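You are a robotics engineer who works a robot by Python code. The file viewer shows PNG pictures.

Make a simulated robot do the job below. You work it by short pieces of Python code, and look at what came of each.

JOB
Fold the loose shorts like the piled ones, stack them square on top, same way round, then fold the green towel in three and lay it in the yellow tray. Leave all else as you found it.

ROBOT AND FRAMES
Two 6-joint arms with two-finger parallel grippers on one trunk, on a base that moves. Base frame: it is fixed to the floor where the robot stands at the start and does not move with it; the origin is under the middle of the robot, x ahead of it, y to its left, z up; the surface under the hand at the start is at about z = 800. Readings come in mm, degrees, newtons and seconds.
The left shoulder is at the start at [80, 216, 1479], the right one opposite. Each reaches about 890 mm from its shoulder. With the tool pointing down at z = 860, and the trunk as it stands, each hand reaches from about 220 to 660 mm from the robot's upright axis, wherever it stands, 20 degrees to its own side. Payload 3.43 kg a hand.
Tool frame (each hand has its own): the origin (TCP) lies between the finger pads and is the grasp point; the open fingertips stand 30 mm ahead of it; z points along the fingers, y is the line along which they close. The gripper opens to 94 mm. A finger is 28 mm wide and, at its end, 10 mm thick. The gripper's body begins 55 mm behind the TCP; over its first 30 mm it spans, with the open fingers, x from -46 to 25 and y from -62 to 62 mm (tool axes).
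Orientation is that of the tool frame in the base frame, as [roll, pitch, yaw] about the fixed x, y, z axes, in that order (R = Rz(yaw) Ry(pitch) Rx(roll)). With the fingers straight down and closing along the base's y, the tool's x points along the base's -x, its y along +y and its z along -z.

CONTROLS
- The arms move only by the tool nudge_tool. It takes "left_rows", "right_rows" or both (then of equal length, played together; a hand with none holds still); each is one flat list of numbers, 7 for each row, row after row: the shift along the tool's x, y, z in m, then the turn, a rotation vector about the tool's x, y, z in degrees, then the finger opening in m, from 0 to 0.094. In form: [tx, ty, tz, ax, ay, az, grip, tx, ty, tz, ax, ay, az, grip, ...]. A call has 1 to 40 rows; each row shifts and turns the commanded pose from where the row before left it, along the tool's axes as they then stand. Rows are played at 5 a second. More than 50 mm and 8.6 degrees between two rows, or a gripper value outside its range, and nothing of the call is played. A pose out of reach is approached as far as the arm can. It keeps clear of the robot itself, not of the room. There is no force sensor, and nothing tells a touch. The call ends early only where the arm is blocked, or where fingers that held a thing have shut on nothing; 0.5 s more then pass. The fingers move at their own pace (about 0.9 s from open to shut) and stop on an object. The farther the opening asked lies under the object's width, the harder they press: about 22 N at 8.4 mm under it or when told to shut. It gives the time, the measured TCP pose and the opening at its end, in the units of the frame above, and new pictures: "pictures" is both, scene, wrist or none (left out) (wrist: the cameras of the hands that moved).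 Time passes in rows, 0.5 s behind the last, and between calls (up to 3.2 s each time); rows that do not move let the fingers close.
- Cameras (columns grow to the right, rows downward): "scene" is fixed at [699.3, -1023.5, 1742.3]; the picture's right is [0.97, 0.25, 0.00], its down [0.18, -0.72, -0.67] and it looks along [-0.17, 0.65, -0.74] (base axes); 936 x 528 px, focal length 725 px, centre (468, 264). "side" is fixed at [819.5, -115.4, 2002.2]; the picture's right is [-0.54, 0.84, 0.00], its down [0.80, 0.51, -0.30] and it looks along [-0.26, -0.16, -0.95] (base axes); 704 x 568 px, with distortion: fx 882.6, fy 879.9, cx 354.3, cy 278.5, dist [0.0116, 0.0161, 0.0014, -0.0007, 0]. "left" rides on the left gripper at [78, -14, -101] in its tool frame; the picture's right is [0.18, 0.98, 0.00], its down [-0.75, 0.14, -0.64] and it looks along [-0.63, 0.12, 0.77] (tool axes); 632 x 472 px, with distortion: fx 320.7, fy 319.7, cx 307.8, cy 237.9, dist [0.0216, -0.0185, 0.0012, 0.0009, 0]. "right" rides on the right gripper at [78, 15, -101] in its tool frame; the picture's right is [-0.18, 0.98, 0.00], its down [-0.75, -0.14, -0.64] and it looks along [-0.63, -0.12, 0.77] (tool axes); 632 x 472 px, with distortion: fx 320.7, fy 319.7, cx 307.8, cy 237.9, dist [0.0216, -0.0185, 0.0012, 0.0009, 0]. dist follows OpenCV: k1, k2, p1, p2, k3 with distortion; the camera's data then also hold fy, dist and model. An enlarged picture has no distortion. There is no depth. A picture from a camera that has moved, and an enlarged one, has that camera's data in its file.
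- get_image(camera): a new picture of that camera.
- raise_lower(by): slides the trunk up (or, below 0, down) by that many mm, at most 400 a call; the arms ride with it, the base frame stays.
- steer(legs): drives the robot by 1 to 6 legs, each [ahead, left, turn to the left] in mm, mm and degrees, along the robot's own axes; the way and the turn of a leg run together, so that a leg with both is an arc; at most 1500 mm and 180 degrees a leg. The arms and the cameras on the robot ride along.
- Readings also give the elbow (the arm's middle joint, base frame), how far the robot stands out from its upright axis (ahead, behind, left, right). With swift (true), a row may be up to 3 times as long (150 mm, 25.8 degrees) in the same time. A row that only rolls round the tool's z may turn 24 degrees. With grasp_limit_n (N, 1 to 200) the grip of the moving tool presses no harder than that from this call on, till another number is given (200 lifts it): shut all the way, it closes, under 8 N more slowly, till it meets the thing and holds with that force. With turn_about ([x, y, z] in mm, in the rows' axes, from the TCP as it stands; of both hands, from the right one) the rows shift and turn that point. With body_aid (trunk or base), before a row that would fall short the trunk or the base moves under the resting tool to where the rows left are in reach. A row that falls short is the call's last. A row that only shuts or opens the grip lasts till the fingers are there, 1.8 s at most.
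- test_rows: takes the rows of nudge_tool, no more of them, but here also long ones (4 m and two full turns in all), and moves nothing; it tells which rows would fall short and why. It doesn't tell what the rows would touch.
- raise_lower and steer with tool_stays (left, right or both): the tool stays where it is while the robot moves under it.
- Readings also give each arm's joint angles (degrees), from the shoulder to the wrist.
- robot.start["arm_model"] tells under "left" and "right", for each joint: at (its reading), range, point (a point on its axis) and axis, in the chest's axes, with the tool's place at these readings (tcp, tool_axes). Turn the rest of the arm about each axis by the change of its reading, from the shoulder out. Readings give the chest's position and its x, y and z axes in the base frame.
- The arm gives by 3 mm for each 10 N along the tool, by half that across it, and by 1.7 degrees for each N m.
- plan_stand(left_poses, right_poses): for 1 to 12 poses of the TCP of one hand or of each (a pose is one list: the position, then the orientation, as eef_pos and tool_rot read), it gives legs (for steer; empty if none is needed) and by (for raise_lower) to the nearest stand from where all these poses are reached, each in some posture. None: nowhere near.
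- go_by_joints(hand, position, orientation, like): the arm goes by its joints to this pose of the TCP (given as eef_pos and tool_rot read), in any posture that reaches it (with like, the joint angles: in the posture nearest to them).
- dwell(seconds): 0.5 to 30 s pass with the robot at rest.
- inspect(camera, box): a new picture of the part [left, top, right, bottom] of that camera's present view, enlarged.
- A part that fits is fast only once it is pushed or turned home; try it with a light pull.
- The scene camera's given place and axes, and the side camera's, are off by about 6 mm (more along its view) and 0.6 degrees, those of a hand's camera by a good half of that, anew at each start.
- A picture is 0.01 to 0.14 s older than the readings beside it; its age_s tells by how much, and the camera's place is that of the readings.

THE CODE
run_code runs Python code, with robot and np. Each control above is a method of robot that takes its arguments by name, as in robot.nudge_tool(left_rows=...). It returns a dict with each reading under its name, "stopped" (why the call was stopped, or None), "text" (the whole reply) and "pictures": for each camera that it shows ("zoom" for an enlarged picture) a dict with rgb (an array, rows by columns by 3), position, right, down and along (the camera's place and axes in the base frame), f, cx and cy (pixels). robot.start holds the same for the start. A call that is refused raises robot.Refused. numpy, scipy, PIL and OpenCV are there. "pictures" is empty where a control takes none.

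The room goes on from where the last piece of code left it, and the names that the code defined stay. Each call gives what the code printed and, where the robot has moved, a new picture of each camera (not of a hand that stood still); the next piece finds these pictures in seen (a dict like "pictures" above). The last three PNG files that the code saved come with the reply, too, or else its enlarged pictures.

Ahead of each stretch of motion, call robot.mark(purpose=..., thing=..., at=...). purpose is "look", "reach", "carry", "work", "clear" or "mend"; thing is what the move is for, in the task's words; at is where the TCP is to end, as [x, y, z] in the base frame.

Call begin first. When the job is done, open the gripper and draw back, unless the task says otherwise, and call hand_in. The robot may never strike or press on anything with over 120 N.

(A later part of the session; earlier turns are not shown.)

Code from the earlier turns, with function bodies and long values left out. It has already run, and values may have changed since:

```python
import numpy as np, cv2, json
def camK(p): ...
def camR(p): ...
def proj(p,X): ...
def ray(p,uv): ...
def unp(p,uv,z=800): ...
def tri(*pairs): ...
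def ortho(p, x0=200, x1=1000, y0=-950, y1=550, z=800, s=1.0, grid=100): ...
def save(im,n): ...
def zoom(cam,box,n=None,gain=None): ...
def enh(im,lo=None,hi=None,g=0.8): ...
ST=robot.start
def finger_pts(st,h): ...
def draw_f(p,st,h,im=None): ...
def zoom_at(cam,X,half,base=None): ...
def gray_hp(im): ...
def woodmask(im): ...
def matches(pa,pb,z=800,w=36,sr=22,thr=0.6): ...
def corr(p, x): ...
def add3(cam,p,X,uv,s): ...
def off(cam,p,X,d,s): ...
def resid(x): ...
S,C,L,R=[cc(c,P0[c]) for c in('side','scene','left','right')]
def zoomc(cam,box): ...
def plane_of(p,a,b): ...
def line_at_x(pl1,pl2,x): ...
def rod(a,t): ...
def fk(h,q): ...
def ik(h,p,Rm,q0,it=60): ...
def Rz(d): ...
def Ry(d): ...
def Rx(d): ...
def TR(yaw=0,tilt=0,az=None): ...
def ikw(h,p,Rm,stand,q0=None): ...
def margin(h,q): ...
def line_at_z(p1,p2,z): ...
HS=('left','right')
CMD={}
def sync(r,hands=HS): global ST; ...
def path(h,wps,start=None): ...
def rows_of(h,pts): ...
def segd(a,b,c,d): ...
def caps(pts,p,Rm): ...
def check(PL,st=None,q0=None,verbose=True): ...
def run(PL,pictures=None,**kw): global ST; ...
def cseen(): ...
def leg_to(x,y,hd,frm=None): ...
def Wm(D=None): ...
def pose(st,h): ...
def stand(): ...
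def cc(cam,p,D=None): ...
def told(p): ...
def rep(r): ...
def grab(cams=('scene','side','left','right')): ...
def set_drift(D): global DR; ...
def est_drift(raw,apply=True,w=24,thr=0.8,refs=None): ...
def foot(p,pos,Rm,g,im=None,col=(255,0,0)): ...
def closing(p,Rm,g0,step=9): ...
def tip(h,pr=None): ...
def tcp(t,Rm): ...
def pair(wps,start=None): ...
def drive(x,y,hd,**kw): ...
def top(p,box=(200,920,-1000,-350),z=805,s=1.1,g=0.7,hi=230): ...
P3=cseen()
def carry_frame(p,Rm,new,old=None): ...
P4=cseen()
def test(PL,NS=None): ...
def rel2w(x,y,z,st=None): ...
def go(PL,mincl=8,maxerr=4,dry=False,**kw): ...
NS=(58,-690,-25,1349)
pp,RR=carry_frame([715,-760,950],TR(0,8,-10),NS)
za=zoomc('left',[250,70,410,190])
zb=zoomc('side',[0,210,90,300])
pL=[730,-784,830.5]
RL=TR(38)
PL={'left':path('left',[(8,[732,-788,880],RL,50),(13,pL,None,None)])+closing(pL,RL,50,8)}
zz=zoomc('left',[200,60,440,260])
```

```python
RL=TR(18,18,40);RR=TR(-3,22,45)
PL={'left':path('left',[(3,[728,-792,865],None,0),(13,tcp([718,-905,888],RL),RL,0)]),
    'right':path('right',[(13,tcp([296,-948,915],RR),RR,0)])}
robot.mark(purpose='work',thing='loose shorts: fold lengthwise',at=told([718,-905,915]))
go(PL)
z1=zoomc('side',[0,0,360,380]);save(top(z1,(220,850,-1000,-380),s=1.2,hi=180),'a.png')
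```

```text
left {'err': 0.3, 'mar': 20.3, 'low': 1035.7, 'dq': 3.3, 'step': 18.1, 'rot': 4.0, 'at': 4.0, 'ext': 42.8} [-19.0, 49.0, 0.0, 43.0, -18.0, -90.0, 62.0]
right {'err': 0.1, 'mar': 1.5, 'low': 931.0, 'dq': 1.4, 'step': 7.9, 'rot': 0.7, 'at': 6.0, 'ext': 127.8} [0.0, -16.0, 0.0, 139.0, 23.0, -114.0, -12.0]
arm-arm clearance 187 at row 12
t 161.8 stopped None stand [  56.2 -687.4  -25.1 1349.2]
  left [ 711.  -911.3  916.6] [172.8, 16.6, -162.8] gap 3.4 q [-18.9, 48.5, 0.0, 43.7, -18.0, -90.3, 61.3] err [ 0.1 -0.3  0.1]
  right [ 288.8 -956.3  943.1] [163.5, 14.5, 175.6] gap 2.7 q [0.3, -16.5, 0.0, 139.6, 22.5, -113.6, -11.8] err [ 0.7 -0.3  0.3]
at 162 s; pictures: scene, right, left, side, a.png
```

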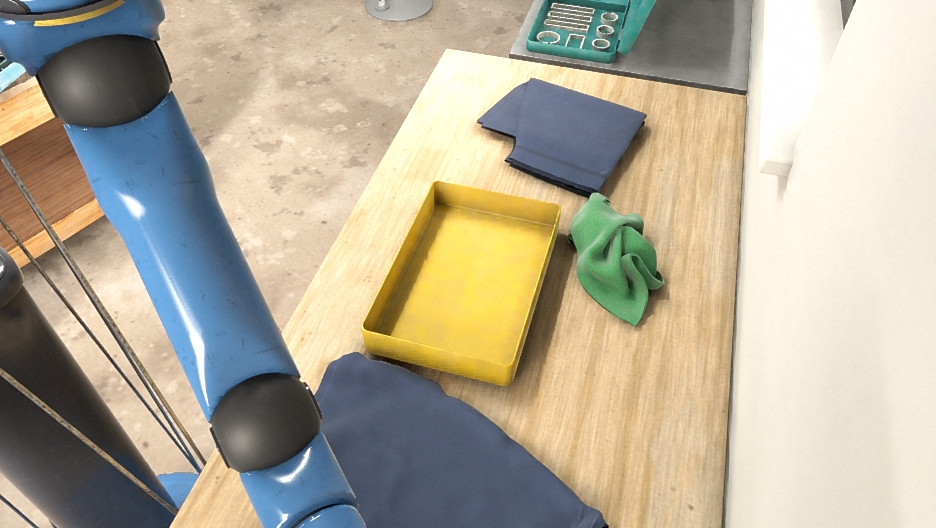

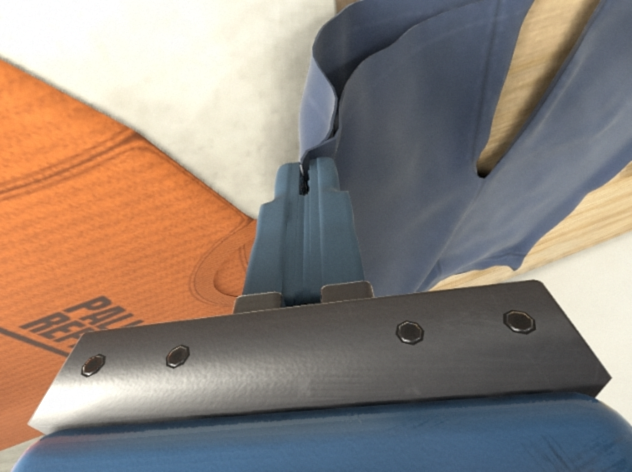

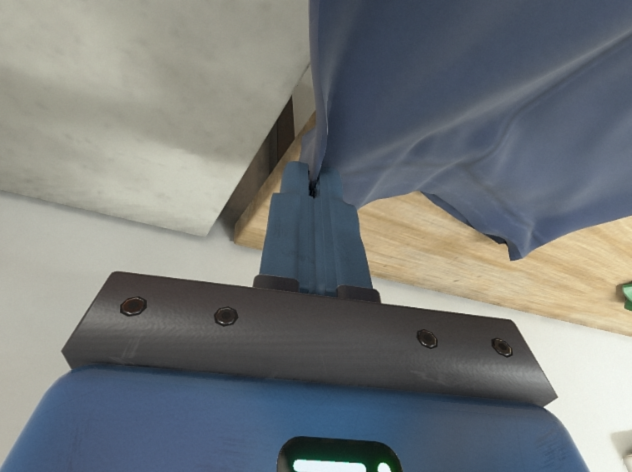

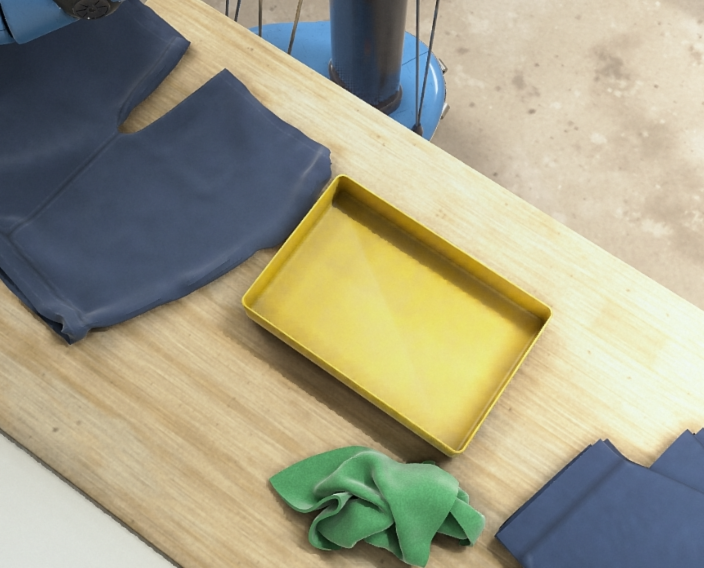

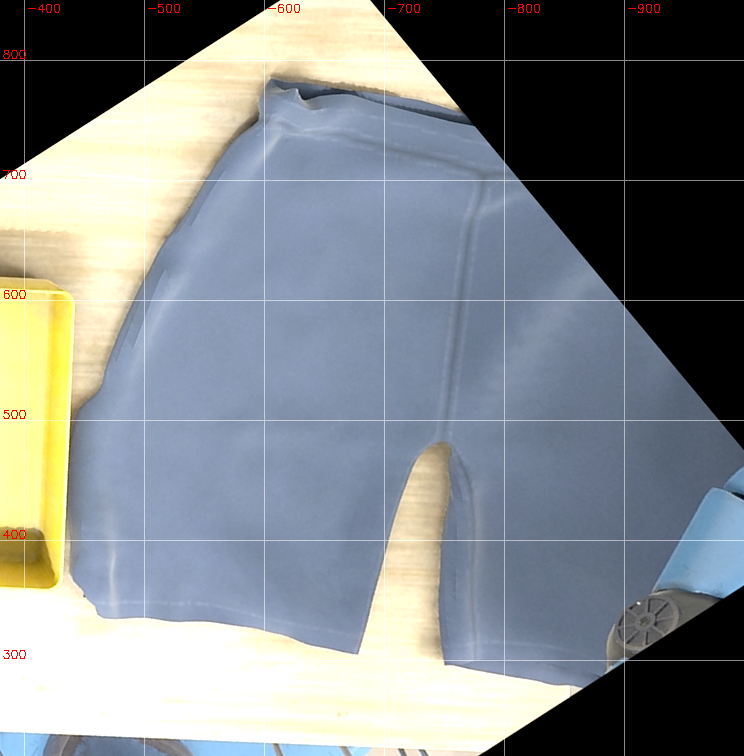

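```python
a_=np.array([np.cos(np.radians(-8.8)),np.sin(np.radians(-8.8)),0]);n_=np.array([-a_[1],a_[0],0]);C0=np.array([484,-749,800.])
Hh=lambda v,h,u=-168:C0+u*a_+v*n_+[0,0,h]
Ww=lambda v,h,u=248:C0+u*a_+v*n_+[0,0,h]
def ride(A0,B0,A1,B1,st):
    d0,d1=B0-A0,B1-A1;th=np.degrees(np.arctan2(d1[1],d1[0])-np.arctan2(d0[1],d0[0]));Rr=Rz(th)
    t=(A1+B1)/2-Rr@(A0+B0)/2;t[2]=0;c=Rr@np.array([st[0],st[1],0])+t
    return (c[0],c[1],st[2]+th,st[3]),Rr,t
def plan_flip(v0,v1,w0,w1,hh=212,hw=138,du=0):
    RL=TR(8,18,0);RR=TR(-5,38,5)
    P1={'left':path('left',[(8,tcp(Ww(w0,hw),RL),RL,0)]),'right':path('right',[(8,tcp(Hh(v0,hh),RR),RR,0)])}
    NS,Rr,t=ride(Hh(v0,hh),Ww(w0,hw),Hh(v1,hh),Ww(w1,hw),stand())
    st={h:(Rr@P1[h][-1][0]+t,Rr@P1[h][-1][1],0) for h in HS}
    RL2=TR(-25,26,-45);RR2=TR(-14,6,-20);RRm=TR(-14,22,-10)
    P2={'left':path('left',[(7,tcp(Ww(140,85),RL2),RL2,0),(14,tcp(Ww(172,20),RL2),RL2,0)],st['left']),
        'right':path('right',[(7,tcp(Hh(198,122),RRm),RRm,0),(14,tcp(Hh(243,18),RR2),RR2,0)],st['right'])}
    return P1,NS,P2
for args in[(-125,115,-88,78),(-140,135,-98,92),(-150,150,-100,105)]:
    P1_,NS,P2_=plan_flip(*args);print(args,np.round(NS,1));_,_,q=check(P1_);print(test(P1_)['text'][:200]);check(P2_,NS,q);print(test(P2_,NS)['text'][:250])
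```

```text
(-125, 115, -88, 78) [ 124.9 -409.9  -35.2 1349.2]
left {'err': 0.1, 'mar': 17.0, 'low': 1020.4, 'dq': 6.2, 'step': 11.5, 'rot': 2.7, 'at': 0.0, 'ext': 46.0} [-14.0, 35.0, 0.0, 77.0, -11.0, -98.0, 44.0]
right {'err': 130.1, 'mar': 0.0, 'low': 937.7, 'dq': 10.8, 'step': 26.1, 'rot': 4.6, 'at': 7.0, 'ext': 140.9} [-51.0, -29.0, 0.0, 147.0, -13.0, -96.0, 25.0]
arm-arm clearance 115 at row 7
right hand would fall short: row 3, 4, 5, 6, 7, 8 (row 3: joint 3 at its end (1 is at the shoulder); short by 9.0 mm and 2.0 degrees; the last pose is in reach with the trunk moved by 100.0 mm; with b
left {'err': 0.2, 'mar': 17.5, 'low': 955.7, 'dq': 6.1, 'step': 16.9, 'rot': 5.4, 'at': 8.0, 'ext': 78.0} [-0.0, 16.0, 0.0, 85.0, 4.0, -75.0, 11.0]
right {'err': 121.7, 'mar': 0.0, 'low': 930.2, 'dq': 4.4, 'step': 22.9, 'rot': 3.1, 'at': 0.0, 'ext': 115.1} [-66.0, -6.0, 0.0, 115.0, -5.0, -105.0, 43.0]
arm-arm clearance 33 at row 10
right hand would fall short: row 1, 2, 3, 4, 5, 6, 7, 8, 9, 10, 11, 12, 13, 14 (row 1: joint 3 at its end (1 is at the shoulder); short by 106.0 mm and 18.0 degrees; no clear posture reaches the last pose from here; it does with the base 0.0 mm ahead
(-140, 135, -98, 92) [ 138.6 -370.6  -36.7 1349.2]
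left {'err': 0.1, 'mar': 17.5, 'low': 1024.1, 'dq': 5.9, 'step': 10.5, 'rot': 2.7, 'at': 0.0, 'ext': 45.9} [-15.0, 36.0, 0.0, 75.0, -12.0, -98.0, 45.0]
right {'err': 143.3, 'mar': 0.0, 'low': 937.7, 'dq': 9.8, 'step': 24.2, 'rot': 4.6, 'at': 7.0, 'ext': 140.9} [-45.0, -31.0, 0.0, 147.0, -9.0, -94.0, 21.0]
arm-arm clearance 124 at row 7
right hand would fall short: row 3, 4, 5, 6, 7, 8 (row 3: joint 3 at its end (1 is at the shoulder); short by 8.0 mm and 1.0 degrees; the last pose is in reach with the trunk moved by 100.0 mm; with b
left {'err': 0.2, 'mar': 18.1, 'low': 958.8, 'dq': 5.5, 'step': 14.8, 'rot': 5.1, 'at': 10.0, 'ext': 76.3} [-4.0, 17.0, 0.0, 83.0, 2.0, -74.0, 15.0]
right {'err': 135.8, 'mar': 0.0, 'low': 931.4, 'dq': 4.4, 'step': 21.2, 'rot': 3.1, 'at': 0.0, 'ext': 118.9} [-61.0, -10.0, 0.0, 119.0, -4.0, -104.0, 37.0]
arm-arm clearance 59 at row 11
right hand would fall short: row 1, 2, 3, 4, 5, 6, 7 (row 1: joint 3 at its end (1 is at the shoulder); short by 97.0 mm and 18.0 degrees; another posture of the arm reaches the last pose; with body_aid the robot looks for a place from which the rows
(-150, 150, -100, 105) [ 149.5 -341.7  -38.1 1349.2]
left {'err': 0.1, 'mar': 17.6, 'low': 1024.9, 'dq': 5.8, 'step': 10.3, 'rot': 2.7, 'at': 0.0, 'ext': 45.9} [-15.0, 36.0, 0.0, 75.0, -12.0, -97.0, 46.0]
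right {'err': 150.8, 'mar': 0.0, 'low': 937.6, 'dq': 8.9, 'step': 22.9, 'rot': 4.6, 'at': 7.0, 'ext': 140.8} [-41.0, -32.0, 0.0, 147.0, -7.0, -92.0, 18.0]
arm-arm clearance 131 at row 7
right hand would fall short: row 3, 4, 5, 6, 7, 8 (row 3: joint 3 at its end (1 is at the shoulder); short by 7.0 mm and 1.0 degrees; the last pose is in reach with the trunk moved by 100.0 mm; with b
left {'err': 0.3, 'mar': 18.2, 'low': 961.3, 'dq': 4.9, 'step': 13.7, 'rot': 4.8, 'at': 6.0, 'ext': 75.9} [-6.0, 18.0, 0.0, 81.0, 1.0, -73.0, 19.0]
right {'err': 143.8, 'mar': 0.0, 'low': 933.1, 'dq': 4.3, 'step': 21.3, 'rot': 3.1, 'at': 0.0, 'ext': 121.3} [-57.0, -13.0, 0.0, 121.0, -4.0, -103.0, 32.0]
arm-arm clearance 77 at row 11
right hand would fall short: row 1, 2, 3, 4, 5, 6, 7 (row 1: joint 3 at its end (1 is at the shoulder); short by 91.0 mm and 18.0 degrees; another posture of the arm reaches the last pose; with body_aid the robot looks for a place from which the rows
at 162 s; pictures: scene, side
```

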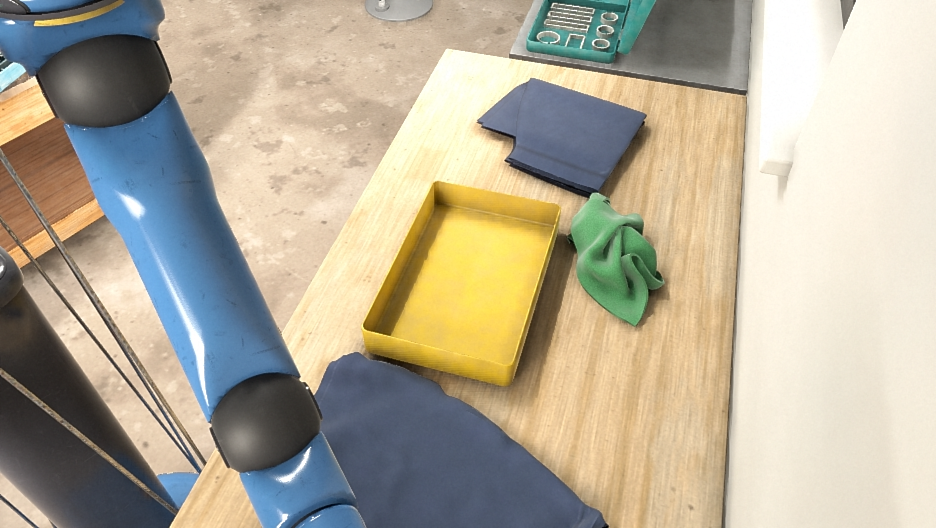

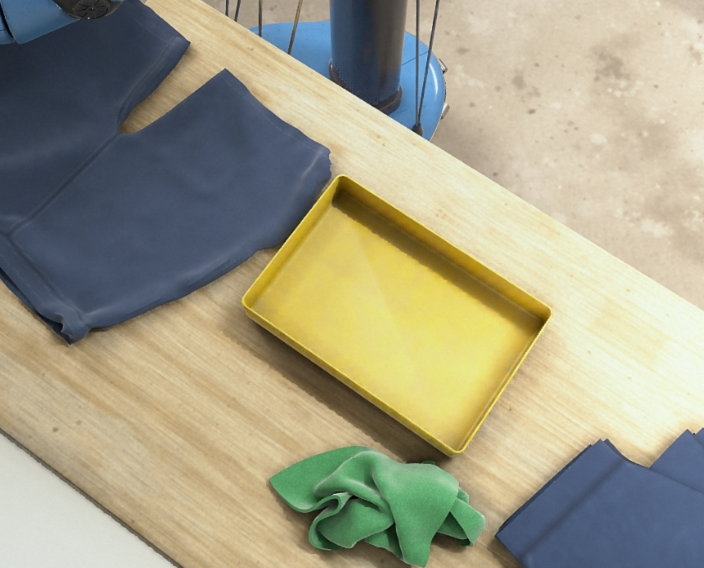

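```python
def ride_to(NS,old=None):
    old=old or stand();Rr=Rz(NS[2]-old[2]);return Rr,np.array([NS[0],NS[1],0])-Rr@np.array([old[0],old[1],0])
NS=(68,-385,-31,1349)
RL=TR(8,16,0);RR=TR(-5,25,18)
P1={'left':path('left',[(7,tcp([735,-900,920],RL),RL,0)]),'right':path('right',[(7,tcp([318,-880,995],RR),RR,0)])}
Rr,t=ride_to(NS);st={h:(Rr@P1[h][-1][0]+t,Rr@P1[h][-1][1],0) for h in HS}
def fin(st=None):
    RL2=TR(-22,22,-65);RR2=TR(-14,4,-20);RRm=TR(-14,18,0)
    return {'left':path('left',[(7,tcp(Ww(150,80),RL2),RL2,0),(15,tcp(Ww(172,24),RL2),RL2,0)],st and st['left']),
        'right':path('right',[(7,tcp(Hh(195,135),RRm),RRm,0),(15,tcp(Hh(243,24),RR2),RR2,0)],st and st['right'])}
P2_=fin(st);_,_,q=check(P1);print(test(P1)['text'][:200]);check(P2_,NS,q);print(test(P2_,NS)['text'][:250])
```

```text
left {'err': 0.1, 'mar': 23.2, 'low': 1048.5, 'dq': 4.1, 'step': 8.0, 'rot': 3.1, 'at': 0.0, 'ext': 45.3} [-15.0, 42.0, 0.0, 63.0, -10.0, -92.0, 46.0]
right {'err': 52.1, 'mar': 0.0, 'low': 933.3, 'dq': 5.9, 'step': 23.1, 'rot': 2.4, 'at': 6.0, 'ext': 140.6} [-27.0, -13.0, 0.0, 147.0, 8.0, -115.0, 11.0]
arm-arm clearance 118 at row 6
right hand would fall short: row 4, 5, 6, 7 (row 4: joint 3, 5 at its end (1 is at the shoulder); short by 17.0 mm and 2.0 degrees; the last pose is in reach with the trunk moved by 100.0 mm; with bod
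left {'err': 0.2, 'mar': 23.7, 'low': 1018.4, 'dq': 7.1, 'step': 12.5, 'rot': 6.1, 'at': 6.0, 'ext': 56.0} [-1.0, 35.0, 0.0, 56.0, 12.0, -73.0, 8.0]
right {'err': 48.0, 'mar': 0.0, 'low': 930.0, 'dq': 4.3, 'step': 20.0, 'rot': 2.4, 'at': 0.0, 'ext': 110.8} [-54.0, -1.0, 0.0, 111.0, -3.0, -107.0, 36.0]
arm-arm clearance 50 at row 14
right hand would fall short: row 1, 2, 3 (row 1: joint 3 at its end (1 is at the shoulder); short by 59.0 mm and 6.0 degrees; another posture of the arm reaches the last pose; with body_aid the robot looks for a place from which the rows are in reach
at 162 s; pictures: scene, side
```

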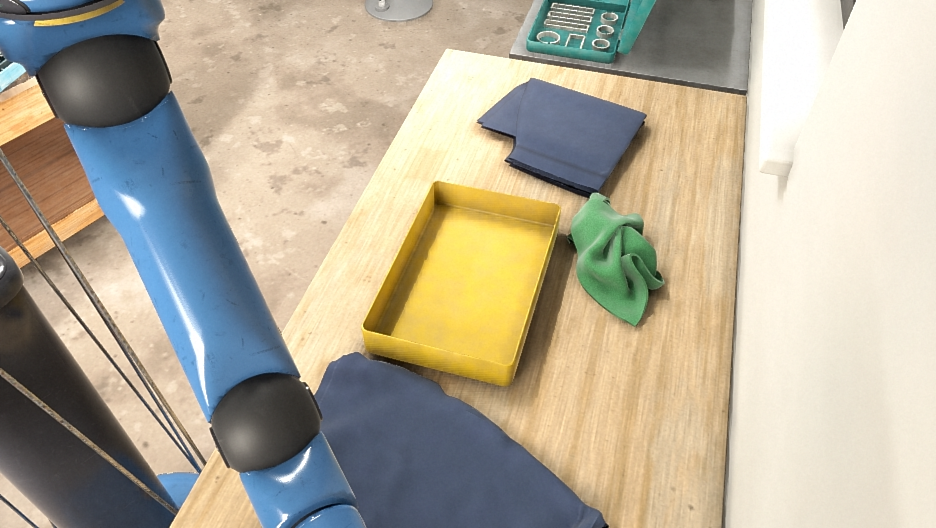

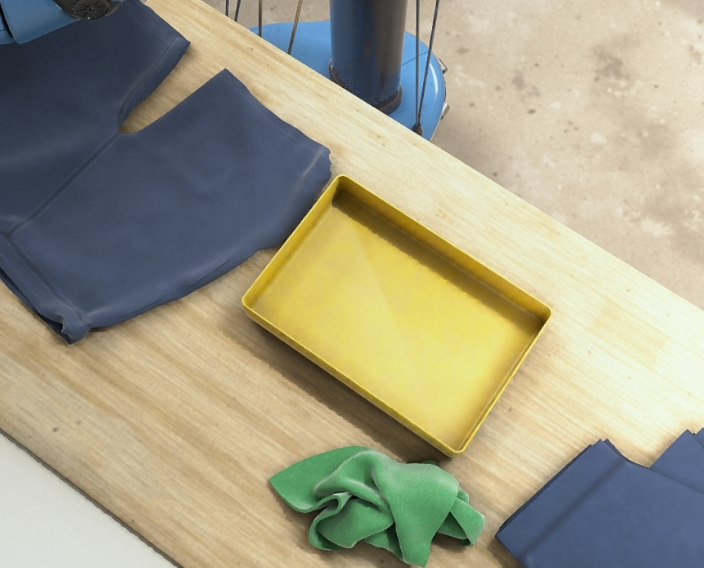

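```python
NS=(68,-388,-31,1429)
RL=TR(8,16,0);RR=TR(-5,20,20)
P1={'left':path('left',[(5,tcp([735,-892,858],RL),RL,0)]),'right':path('right',[(5,tcp([318,-880,925],RR),RR,0)])}
Rr,t=ride_to(NS);st={h:(Rr@P1[h][-1][0]+t+[0,0,80],Rr@P1[h][-1][1],0) for h in HS}
def fin(st=None):
    RL2=TR(-22,31,-52);RR2=TR(-14,4,-20);RRm=TR(-14,15,10)
    return {'left':path('left',[(7,tcp(Ww(150,88),RL2),RL2,0),(15,tcp(Ww(172,26),RL2),RL2,0)],st and st['left']),
        'right':path('right',[(7,tcp(Hh(195,138),RRm),RRm,0),(15,tcp(Hh(243,26),RR2),RR2,0)],st and st['right'])}
P2_=fin(st);_,_,q=check(P1);print(test(P1)['text'][:200]);check(P2_,NS,q);print(test(P2_,NS)['text'][:250])
```

```text
left {'err': 0.2, 'mar': 25.4, 'low': 1040.2, 'dq': 4.1, 'step': 11.4, 'rot': 4.2, 'at': 0.0, 'ext': 45.5} [-14.0, 40.0, 0.0, 55.0, -10.0, -82.0, 47.0]
right {'err': 0.0, 'mar': 2.8, 'low': 937.4, 'dq': 8.4, 'step': 22.5, 'rot': 2.7, 'at': 2.0, 'ext': 140.3} [-28.0, -18.0, 0.0, 143.0, 6.0, -106.0, 10.0]
arm-arm clearance 121 at row 4
every row is in reach
left {'err': 0.2, 'mar': 33.7, 'low': 1073.9, 'dq': 7.8, 'step': 13.3, 'rot': 6.6, 'at': 11.0, 'ext': 47.3} [-2.0, 30.0, 0.0, 47.0, 13.0, -48.0, 4.0]
right {'err': 0.2, 'mar': 4.6, 'low': 1010.0, 'dq': 4.5, 'step': 20.9, 'rot': 2.0, 'at': 13.0, 'ext': 97.9} [-54.0, -2.0, 0.0, 98.0, -3.0, -93.0, 37.0]
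arm-arm clearance 58 at row 14
every row is in reach
at 162 s; pictures: scene, side
```

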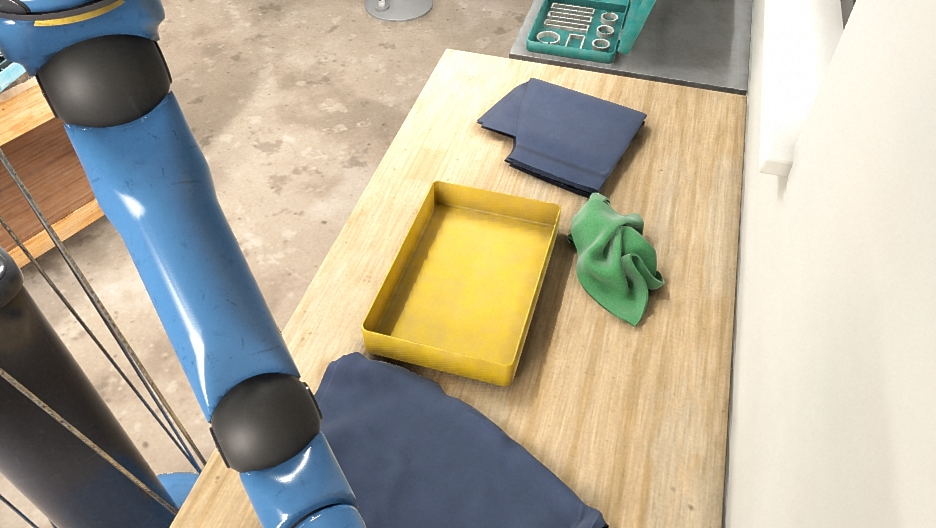

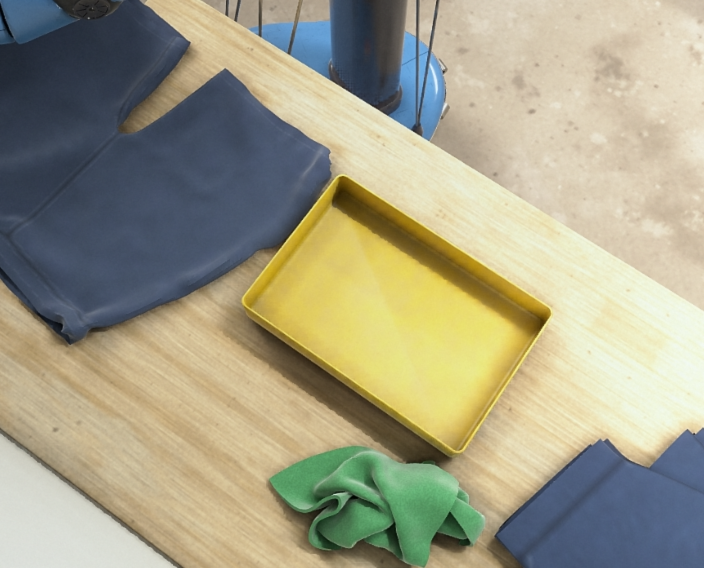

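```python
robot.mark(purpose='work',thing='loose shorts: fold lengthwise',at=told(Ww(172,50)))
if go(P1):
    r=robot.raise_lower(by=80);sync(r)
    drive(*NS[:3]);print(tip('left').round(0),tip('right').round(0))
    est_drift(grab(HS),w=16,refs=(S,C,P3['left'],P4['left']))
z1=zoomc('side',[0,0,360,380]);save(top(z1,(220,850,-1000,-380),s=1.2,hi=180),'a.png')
```

```text
left {'err': 0.2, 'mar': 25.4, 'low': 1040.2, 'dq': 4.1, 'step': 11.4, 'rot': 4.2, 'at': 0.0, 'ext': 45.5} [-14.0, 40.0, 0.0, 55.0, -10.0, -82.0, 47.0]
right {'err': 0.0, 'mar': 2.8, 'low': 937.4, 'dq': 8.4, 'step': 22.5, 'rot': 2.7, 'at': 2.0, 'ext': 140.3} [-28.0, -18.0, 0.0, 143.0, 6.0, -106.0, 10.0]
arm-arm clearance 121 at row 4
t 163.6 stopped None stand [  55.8 -687.5  -25.1 1349.2]
  left [ 727.  -892.5  887.1] [-177.5, 16.0, -171.1] gap 3.4 q [-14.0, 39.9, 0.0, 54.8, -10.1, -82.1, 47.5] err [ 0.2 -0.5  0.3]
  right [ 308.3 -883.7  953.4] [171.0, 18.2, 174.1] gap 2.7 q [-27.3, -17.8, 0.0, 143.0, 6.4, -105.9, 10.1] err [-0.  -0.1  0.2]
t 168.3 stopped None stand [  69.9 -386.5  -30.7 1429.6]
  left [ 717.7 -655.8  966.9] [-177.5, 16.0, -176.6] gap 3.4 q [-14.0, 39.8, 0.0, 54.9, -10.1, -82.1, 47.5] err [0. 0. 0.]
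  right [ 302.1 -606.7 1033.3] [171.4, 18.2, 168.6] gap 2.7 q [-27.6, -17.8, 0.0, 143.0, 6.0, -105.7, 10.1] err [0. 0. 0.]
[ 726. -657.  938.] [ 312. -604. 1005.]
matches 243 centre [ 793. -482.] shift [-1.43 -0.94 -0.12] median resid 0.18 {'right': array([-2. , -3.6]), 'left': array([-1.3, -1. ])}
DR [ 3.85 -4.91 -0.62]
at 168 s; pictures: scene, right, left, side, a.png
```

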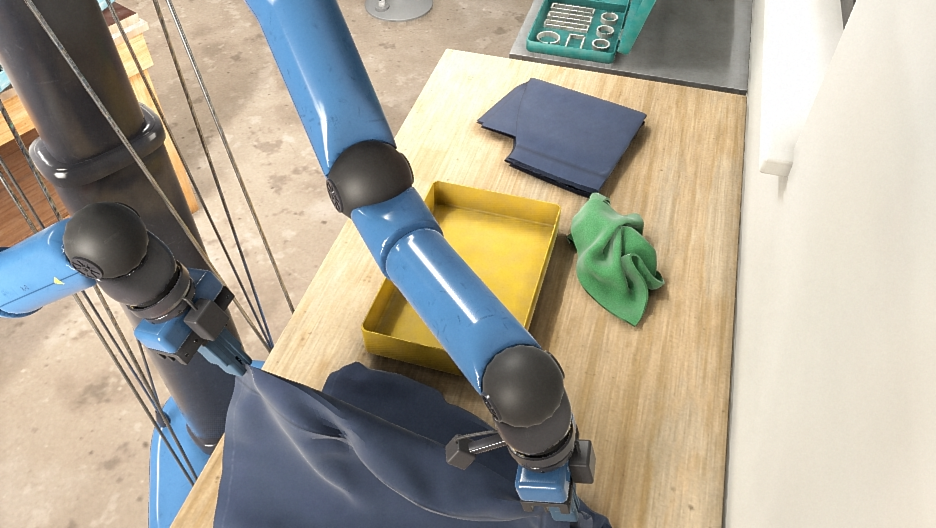

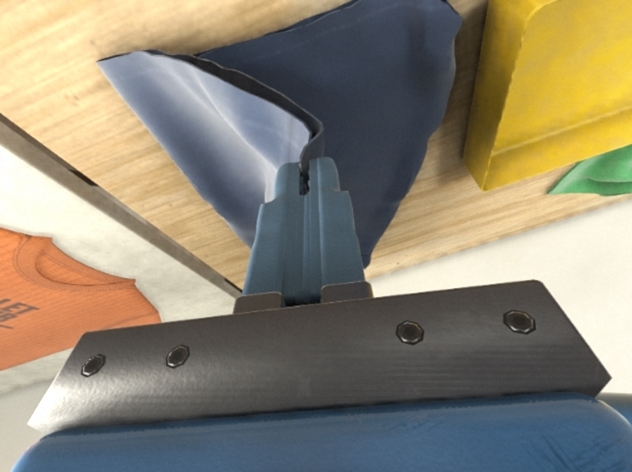

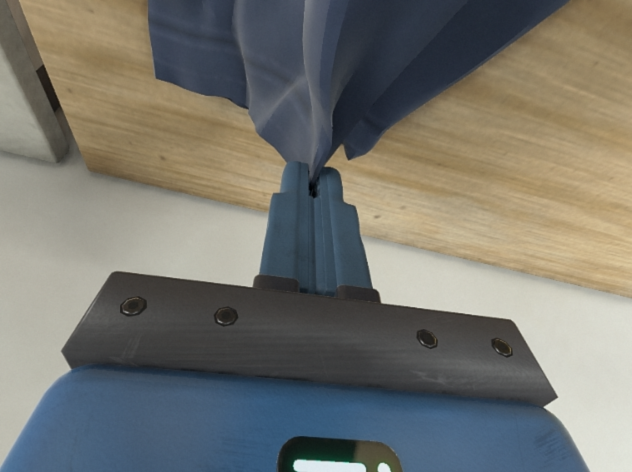

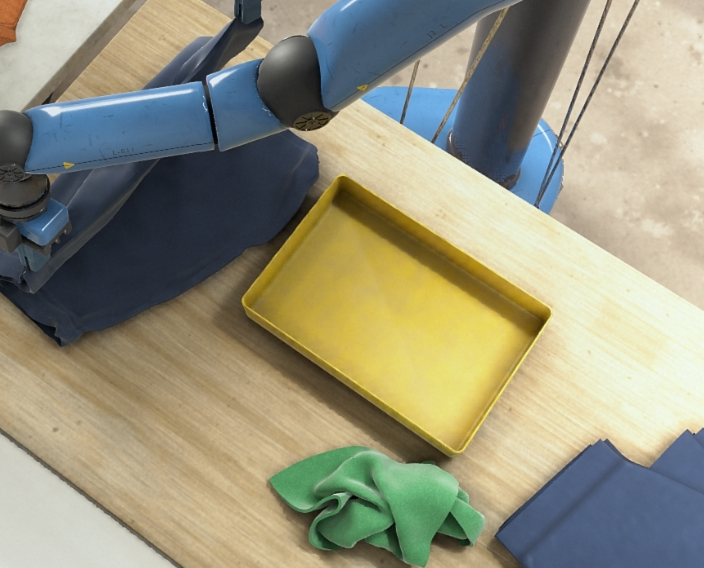

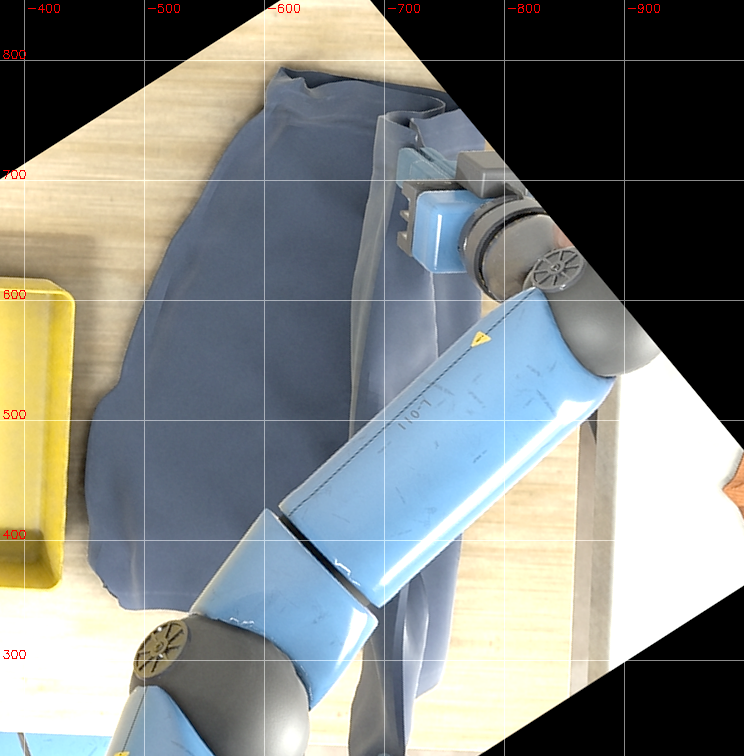

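```python
C0=np.array([492,-760,800.])
go(fin())
z1=zoomc('side',[0,0,360,380]);z2=zoomc('scene',[220,330,640,528])
rw=grab(HS);Pw={c:cc(c,p) for c,p in rw.items()}
save(np.hstack([top(z1,(250,850,-900,-400),s=1.1,hi=180),top(z2,(250,850,-750,-400),s=1.1,hi=180),top(Pw['left'],(250,850,-900,-500),s=1.1,hi=180)]),'a.png')
```

```text
left {'err': 0.2, 'mar': 34.2, 'low': 1086.7, 'dq': 7.8, 'step': 12.6, 'rot': 6.6, 'at': 12.0, 'ext': 40.0} [-3.0, 34.0, 0.0, 40.0, 13.0, -45.0, 4.0]
right {'err': 0.2, 'mar': 4.7, 'low': 1010.5, 'dq': 4.5, 'step': 20.2, 'rot': 2.0, 'at': 13.0, 'ext': 97.7} [-52.0, -2.0, 0.0, 98.0, -3.0, -93.0, 35.0]
arm-arm clearance 70 at row 13
t 171.7 stopped None stand [  68.6 -387.2  -30.8 1429.6]
  left [ 753.6 -616.9  851.7] [-163.2, 26.3, 162.6] gap 3.4 q [-2.6, 33.9, 0.0, 40.4, 13.4, -45.5, 4.4] err [-0.2 -1.1 -0. ]
  right [ 361.8 -494.3  856. ] [-179.9, 4.0, 166.5] gap 2.7 q [-51.8, -2.0, 0.0, 97.7, -2.4, -92.4, 34.9] err [ 0.6 -0.9  0.1]
at 172 s; pictures: scene, right, left, side, a.png
```

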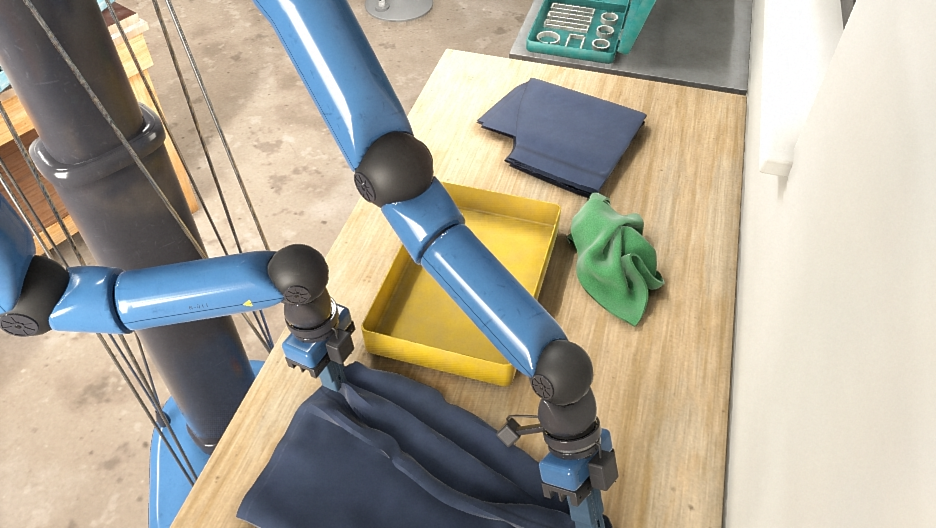

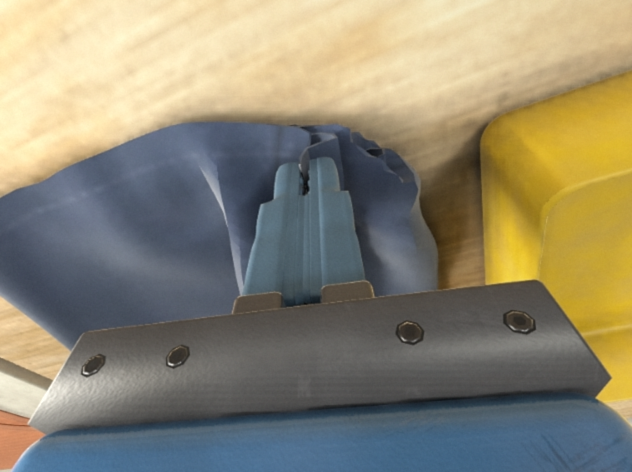

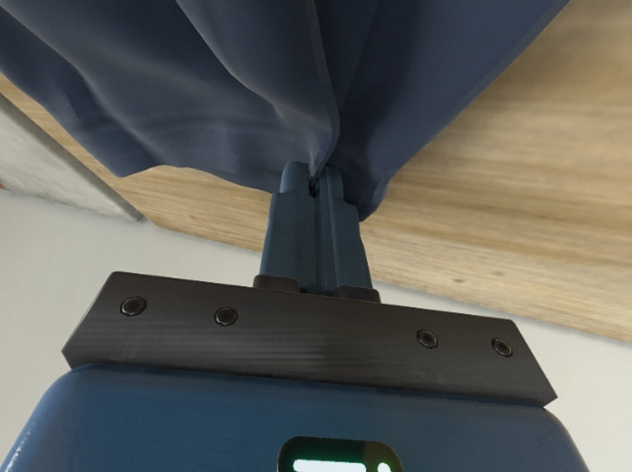

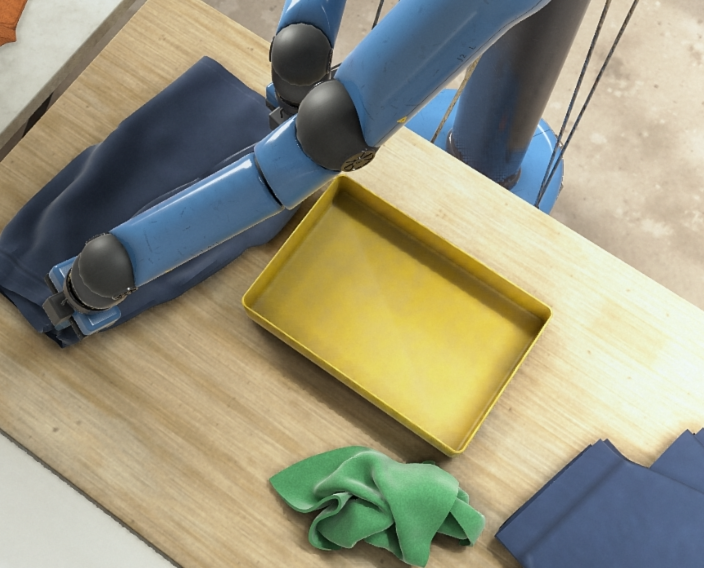

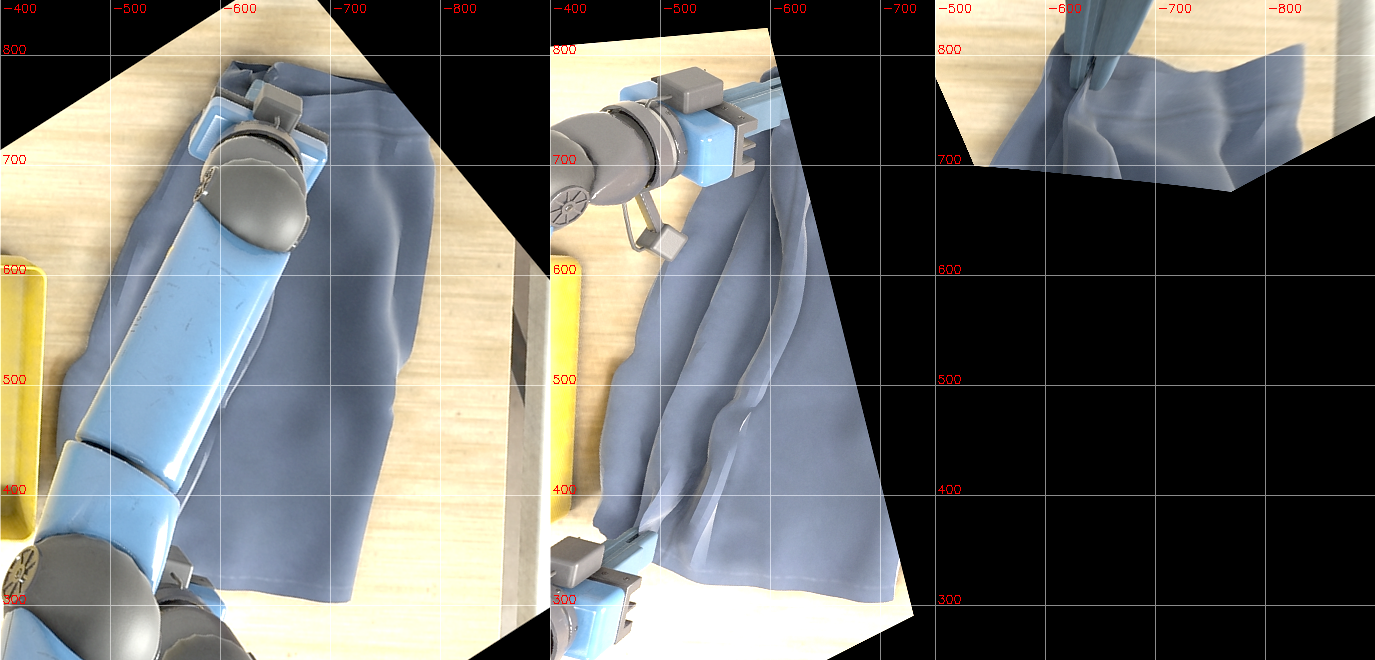

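```python
pl,Rl=CMD['left'];pr,Rr=CMD['right']
pl2=pl+[2,8,-4];pr2=pr+[0,6,-6]
PL={'left':path('left',[(2,pl2,None,0),(3,None,None,14),(5,None,None,26),(10,pl2+[-25,35,70],None,40),(19,[640,-330,1010],TR(-30,14,-20),60)]),
    'right':path('right',[(2,pr2,None,0),(3,None,None,14),(5,None,None,26),(10,pr2+[4,0,65],TR(-12,6,10),40),(19,[440,-580,935],TR(-12,6,10),60)])}
robot.mark(purpose='clear',thing='loose shorts',at=told([440,-580,935]))
go(PL)
z1=zoomc('side',[0,0,360,380]);z2=zoomc('scene',[220,330,640,528])
rw=grab(HS);Pw={c:cc(c,p) for c,p in rw.items()}
save(np.hstack([top(z1,(250,850,-850,-400),s=1.3,hi=180),top(z2,(250,850,-750,-400),s=1.3,hi=180)]),'a.png')
```

```text
left {'err': 0.1, 'mar': 6.7, 'low': 1016.2, 'dq': 8.3, 'step': 41.9, 'rot': 3.8, 'at': 18.0, 'ext': 40.2} [19.0, 4.0, 0.0, 118.0, 2.0, -108.0, -18.0]
right {'err': 0.2, 'mar': 12.6, 'low': 1011.3, 'dq': 3.5, 'step': 19.7, 'rot': 1.1, 'at': 17.0, 'ext': 96.1} [-35.0, 7.0, 0.0, 101.0, 1.0, -102.0, 16.0]
arm-arm clearance 55 at row 7
t 190.7 stopped None stand [  68.6 -387.1  -30.8 1429.5]
  left [ 640.2 -331.2 1009.9] [177.5, 13.5, 150.3] gap 59.5 q [19.0, 4.6, 0.0, 117.6, 1.9, -108.6, -17.4] err [ 0.2 -1.2 -0.1]
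  right [ 440.4 -580.9  934.9] [177.7, 5.3, 168.7] gap 60.9 q [-34.9, 7.0, 0.0, 101.3, 0.8, -102.5, 16.2] err [ 0.4 -0.9 -0.1]
at 191 s; pictures: scene, right, left, side, a.png
```

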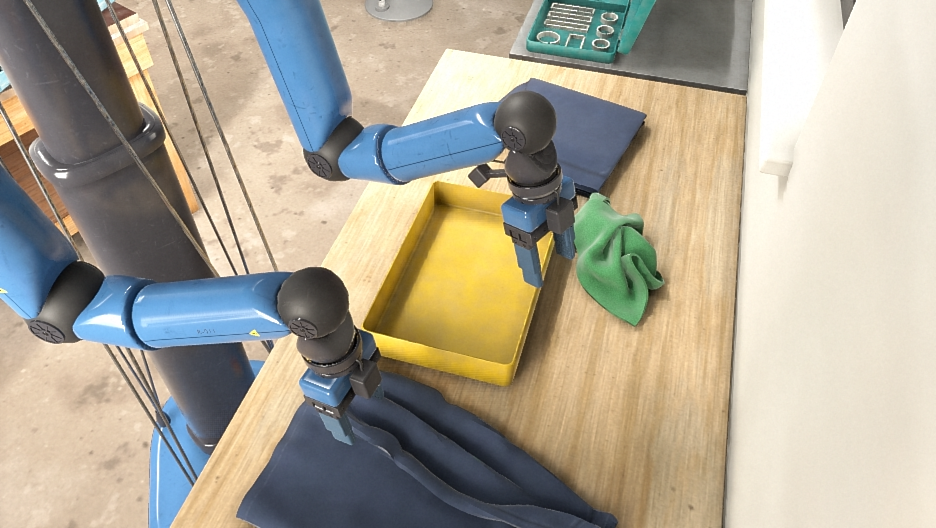

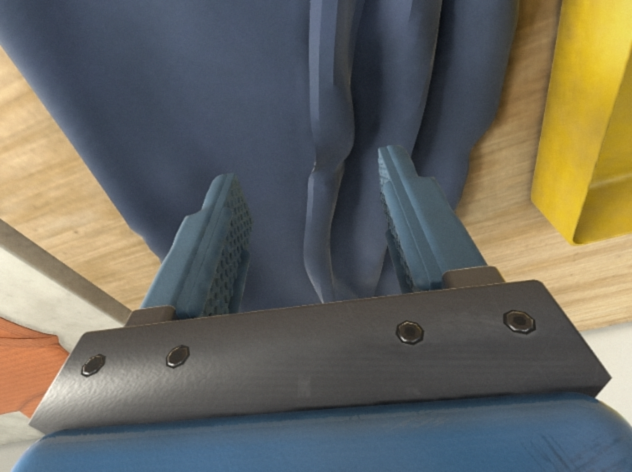

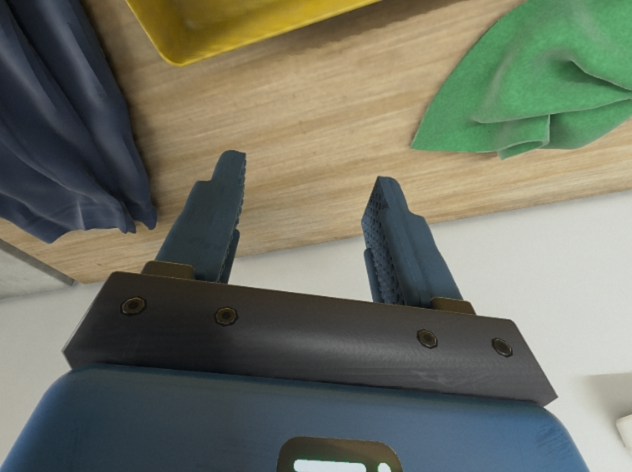

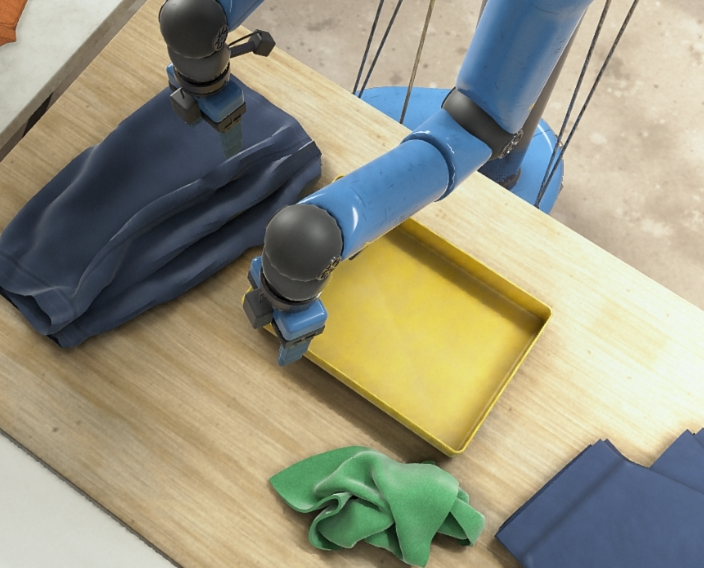

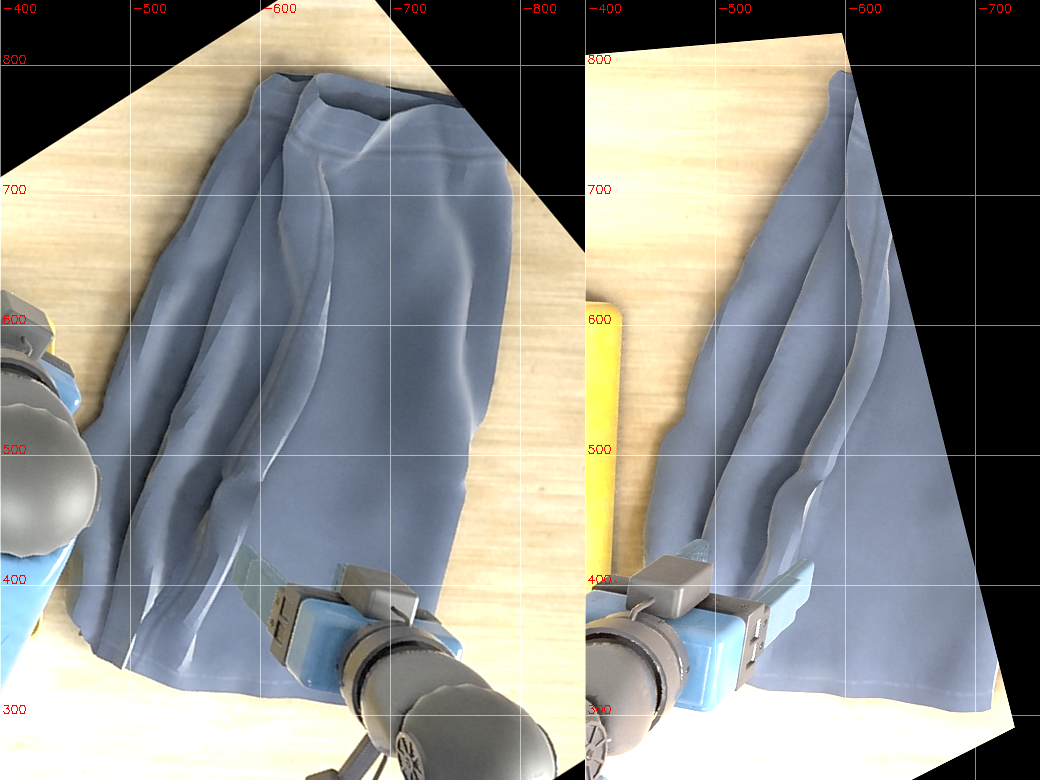

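```python
zr_=zoomc('right',[230,60,470,310]);zs_=zoomc('side',[80,130,260,290]);zc_=zoomc('scene',[340,400,560,528])
save(enh(zr_['rgb'],10,190,0.8),'a.png');save(enh(zs_['rgb'],10,150,0.8),'b.png')
save(np.hstack([top(p,(420,720,-720,-460),z=828,s=1.8,hi=170) for p in(zr_,zs_,zc_)]),'c.png')
```

```text
at 191 s; pictures: a.png, b.png, c.png
```

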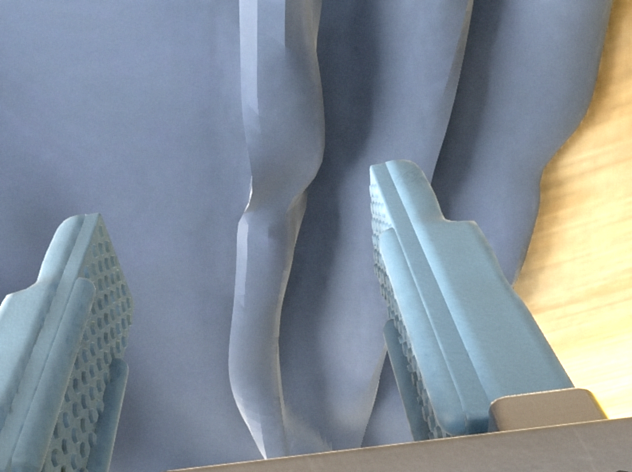

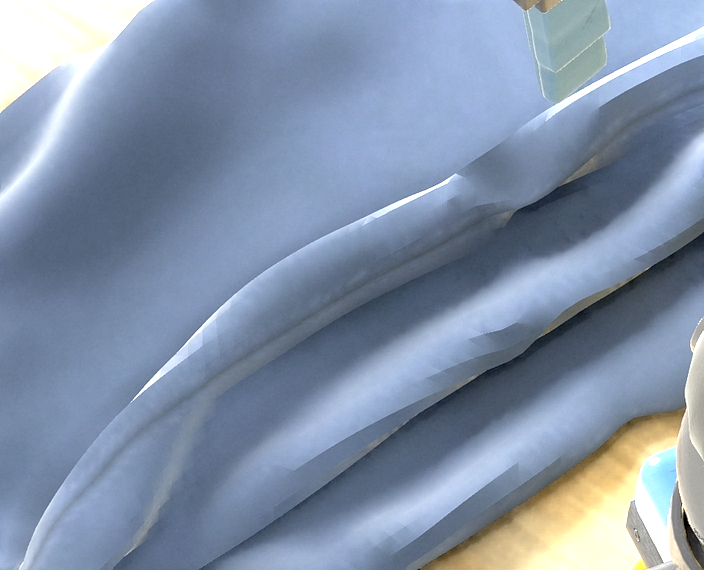

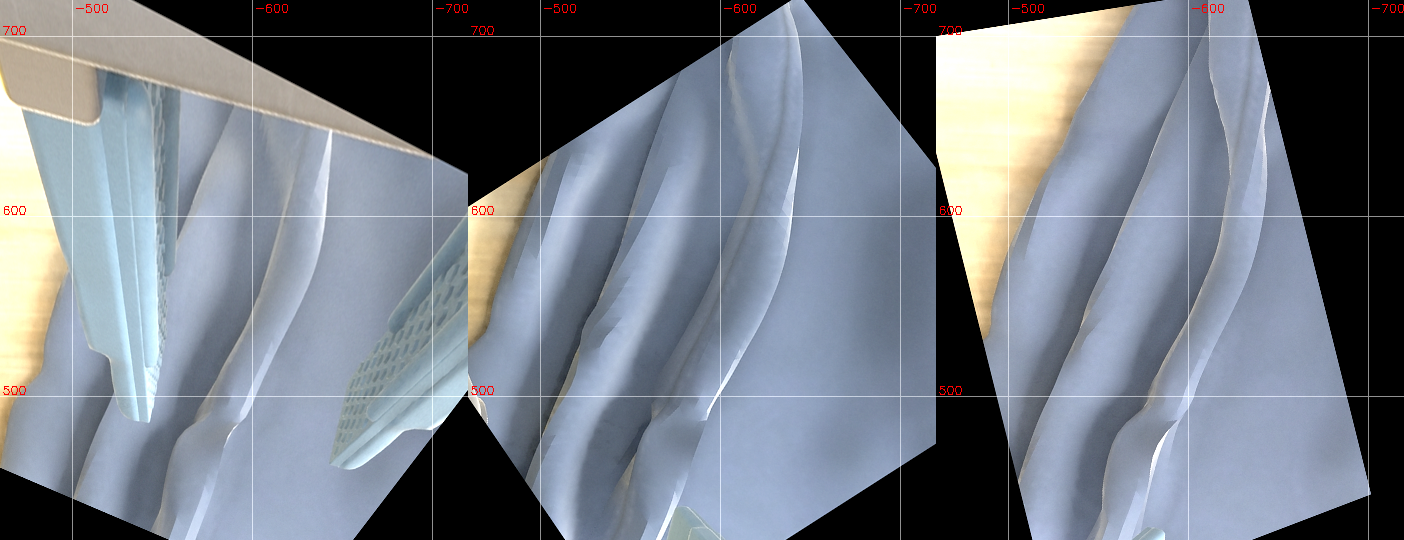

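```python
pR=[538,-607,841.5];RR=TR(-24)
PL={'right':path('right',[(7,[536,-606,885],RR,46),(11,pR,None,None)])+closing(pR,RR,46,8)}
robot.mark(purpose='reach',thing='loose shorts, folded-back hip edge',at=told(pR))
if go(PL) and ST['right_finger_gap']>2:
    R1=TR(-22,6,-100);R2=TR(-20,14,-110)
    robot.mark(purpose='work',thing='loose shorts: turn the hip edge out',at=told([578,-500,852]))
    go({'right':path('right',[(5,tcp([553,-565,862],R1),R1,0),(9,tcp([572,-518,850],R2),R2,0),(13,tcp([578,-500,822],R2),R2,0)])})
z1=zoomc('side',[0,0,360,380]);z2=zoomc('scene',[220,330,640,528])
save(np.hstack([top(z1,(250,850,-850,-400),s=1.3,hi=180),top(z2,(250,850,-750,-400),s=1.3,hi=180)]),'a.png')
```

```text
left {'err': 0.0, 'mar': 6.7, 'low': 1016.1, 'dq': 0.0, 'step': 0.0, 'rot': 0.0, 'at': 0.0, 'ext': 117.8} [19.0, 4.0, 0.0, 118.0, 2.0, -108.0, -18.0]
right {'err': 0.1, 'mar': 12.9, 'low': 1020.7, 'dq': 7.3, 'step': 22.6, 'rot': 2.9, 'at': 10.0, 'ext': 54.5} [-31.0, 28.0, 0.0, 54.0, 0.0, -82.0, 25.0]
arm-arm clearance 164 at row 3
t 200.4 stopped None stand [  68.6 -387.1  -30.8 1429.6]
  left [ 640.2 -331.2 1009.9] [177.5, 13.5, 150.3] gap 59.5 q [19.0, 4.6, 0.0, 117.6, 2.0, -108.6, -17.4] err [ 0.2 -1.2 -0.1]
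  right [ 538.2 -608.1  841.4] [179.6, 0.0, 156.9] gap 3.4 q [-31.2, 27.7, 0.0, 54.6, 0.3, -82.1, 24.2] err [ 0.2 -1.1 -0.1]
left {'err': 0.0, 'mar': 6.7, 'low': 1016.2, 'dq': 0.0, 'step': 0.0, 'rot': 0.0, 'at': 0.0, 'ext': 117.8} [19.0, 4.0, 0.0, 118.0, 2.0, -108.0, -18.0]
right {'err': 26.1, 'mar': 19.8, 'low': 1071.4, 'dq': 12.2, 'step': 18.8, 'rot': 2.8, 'at': 12.0, 'ext': 21.8} [-47.0, 46.0, 0.0, 25.0, -11.0, -79.0, 39.0]
arm-arm clearance 14 at row 11
TEST: right hand would fall short: row 10, 11, 12, 13 (row 10: the arm is stretched; short by 5.0 mm and 0.0 degrees; the last pose is in reach with the trunk moved by -50.0 mm; with body_aid the robot looks for a place from which the rows are in reach)
NOT RUN
at 201 s; pictures: scene, right, side, a.png
```

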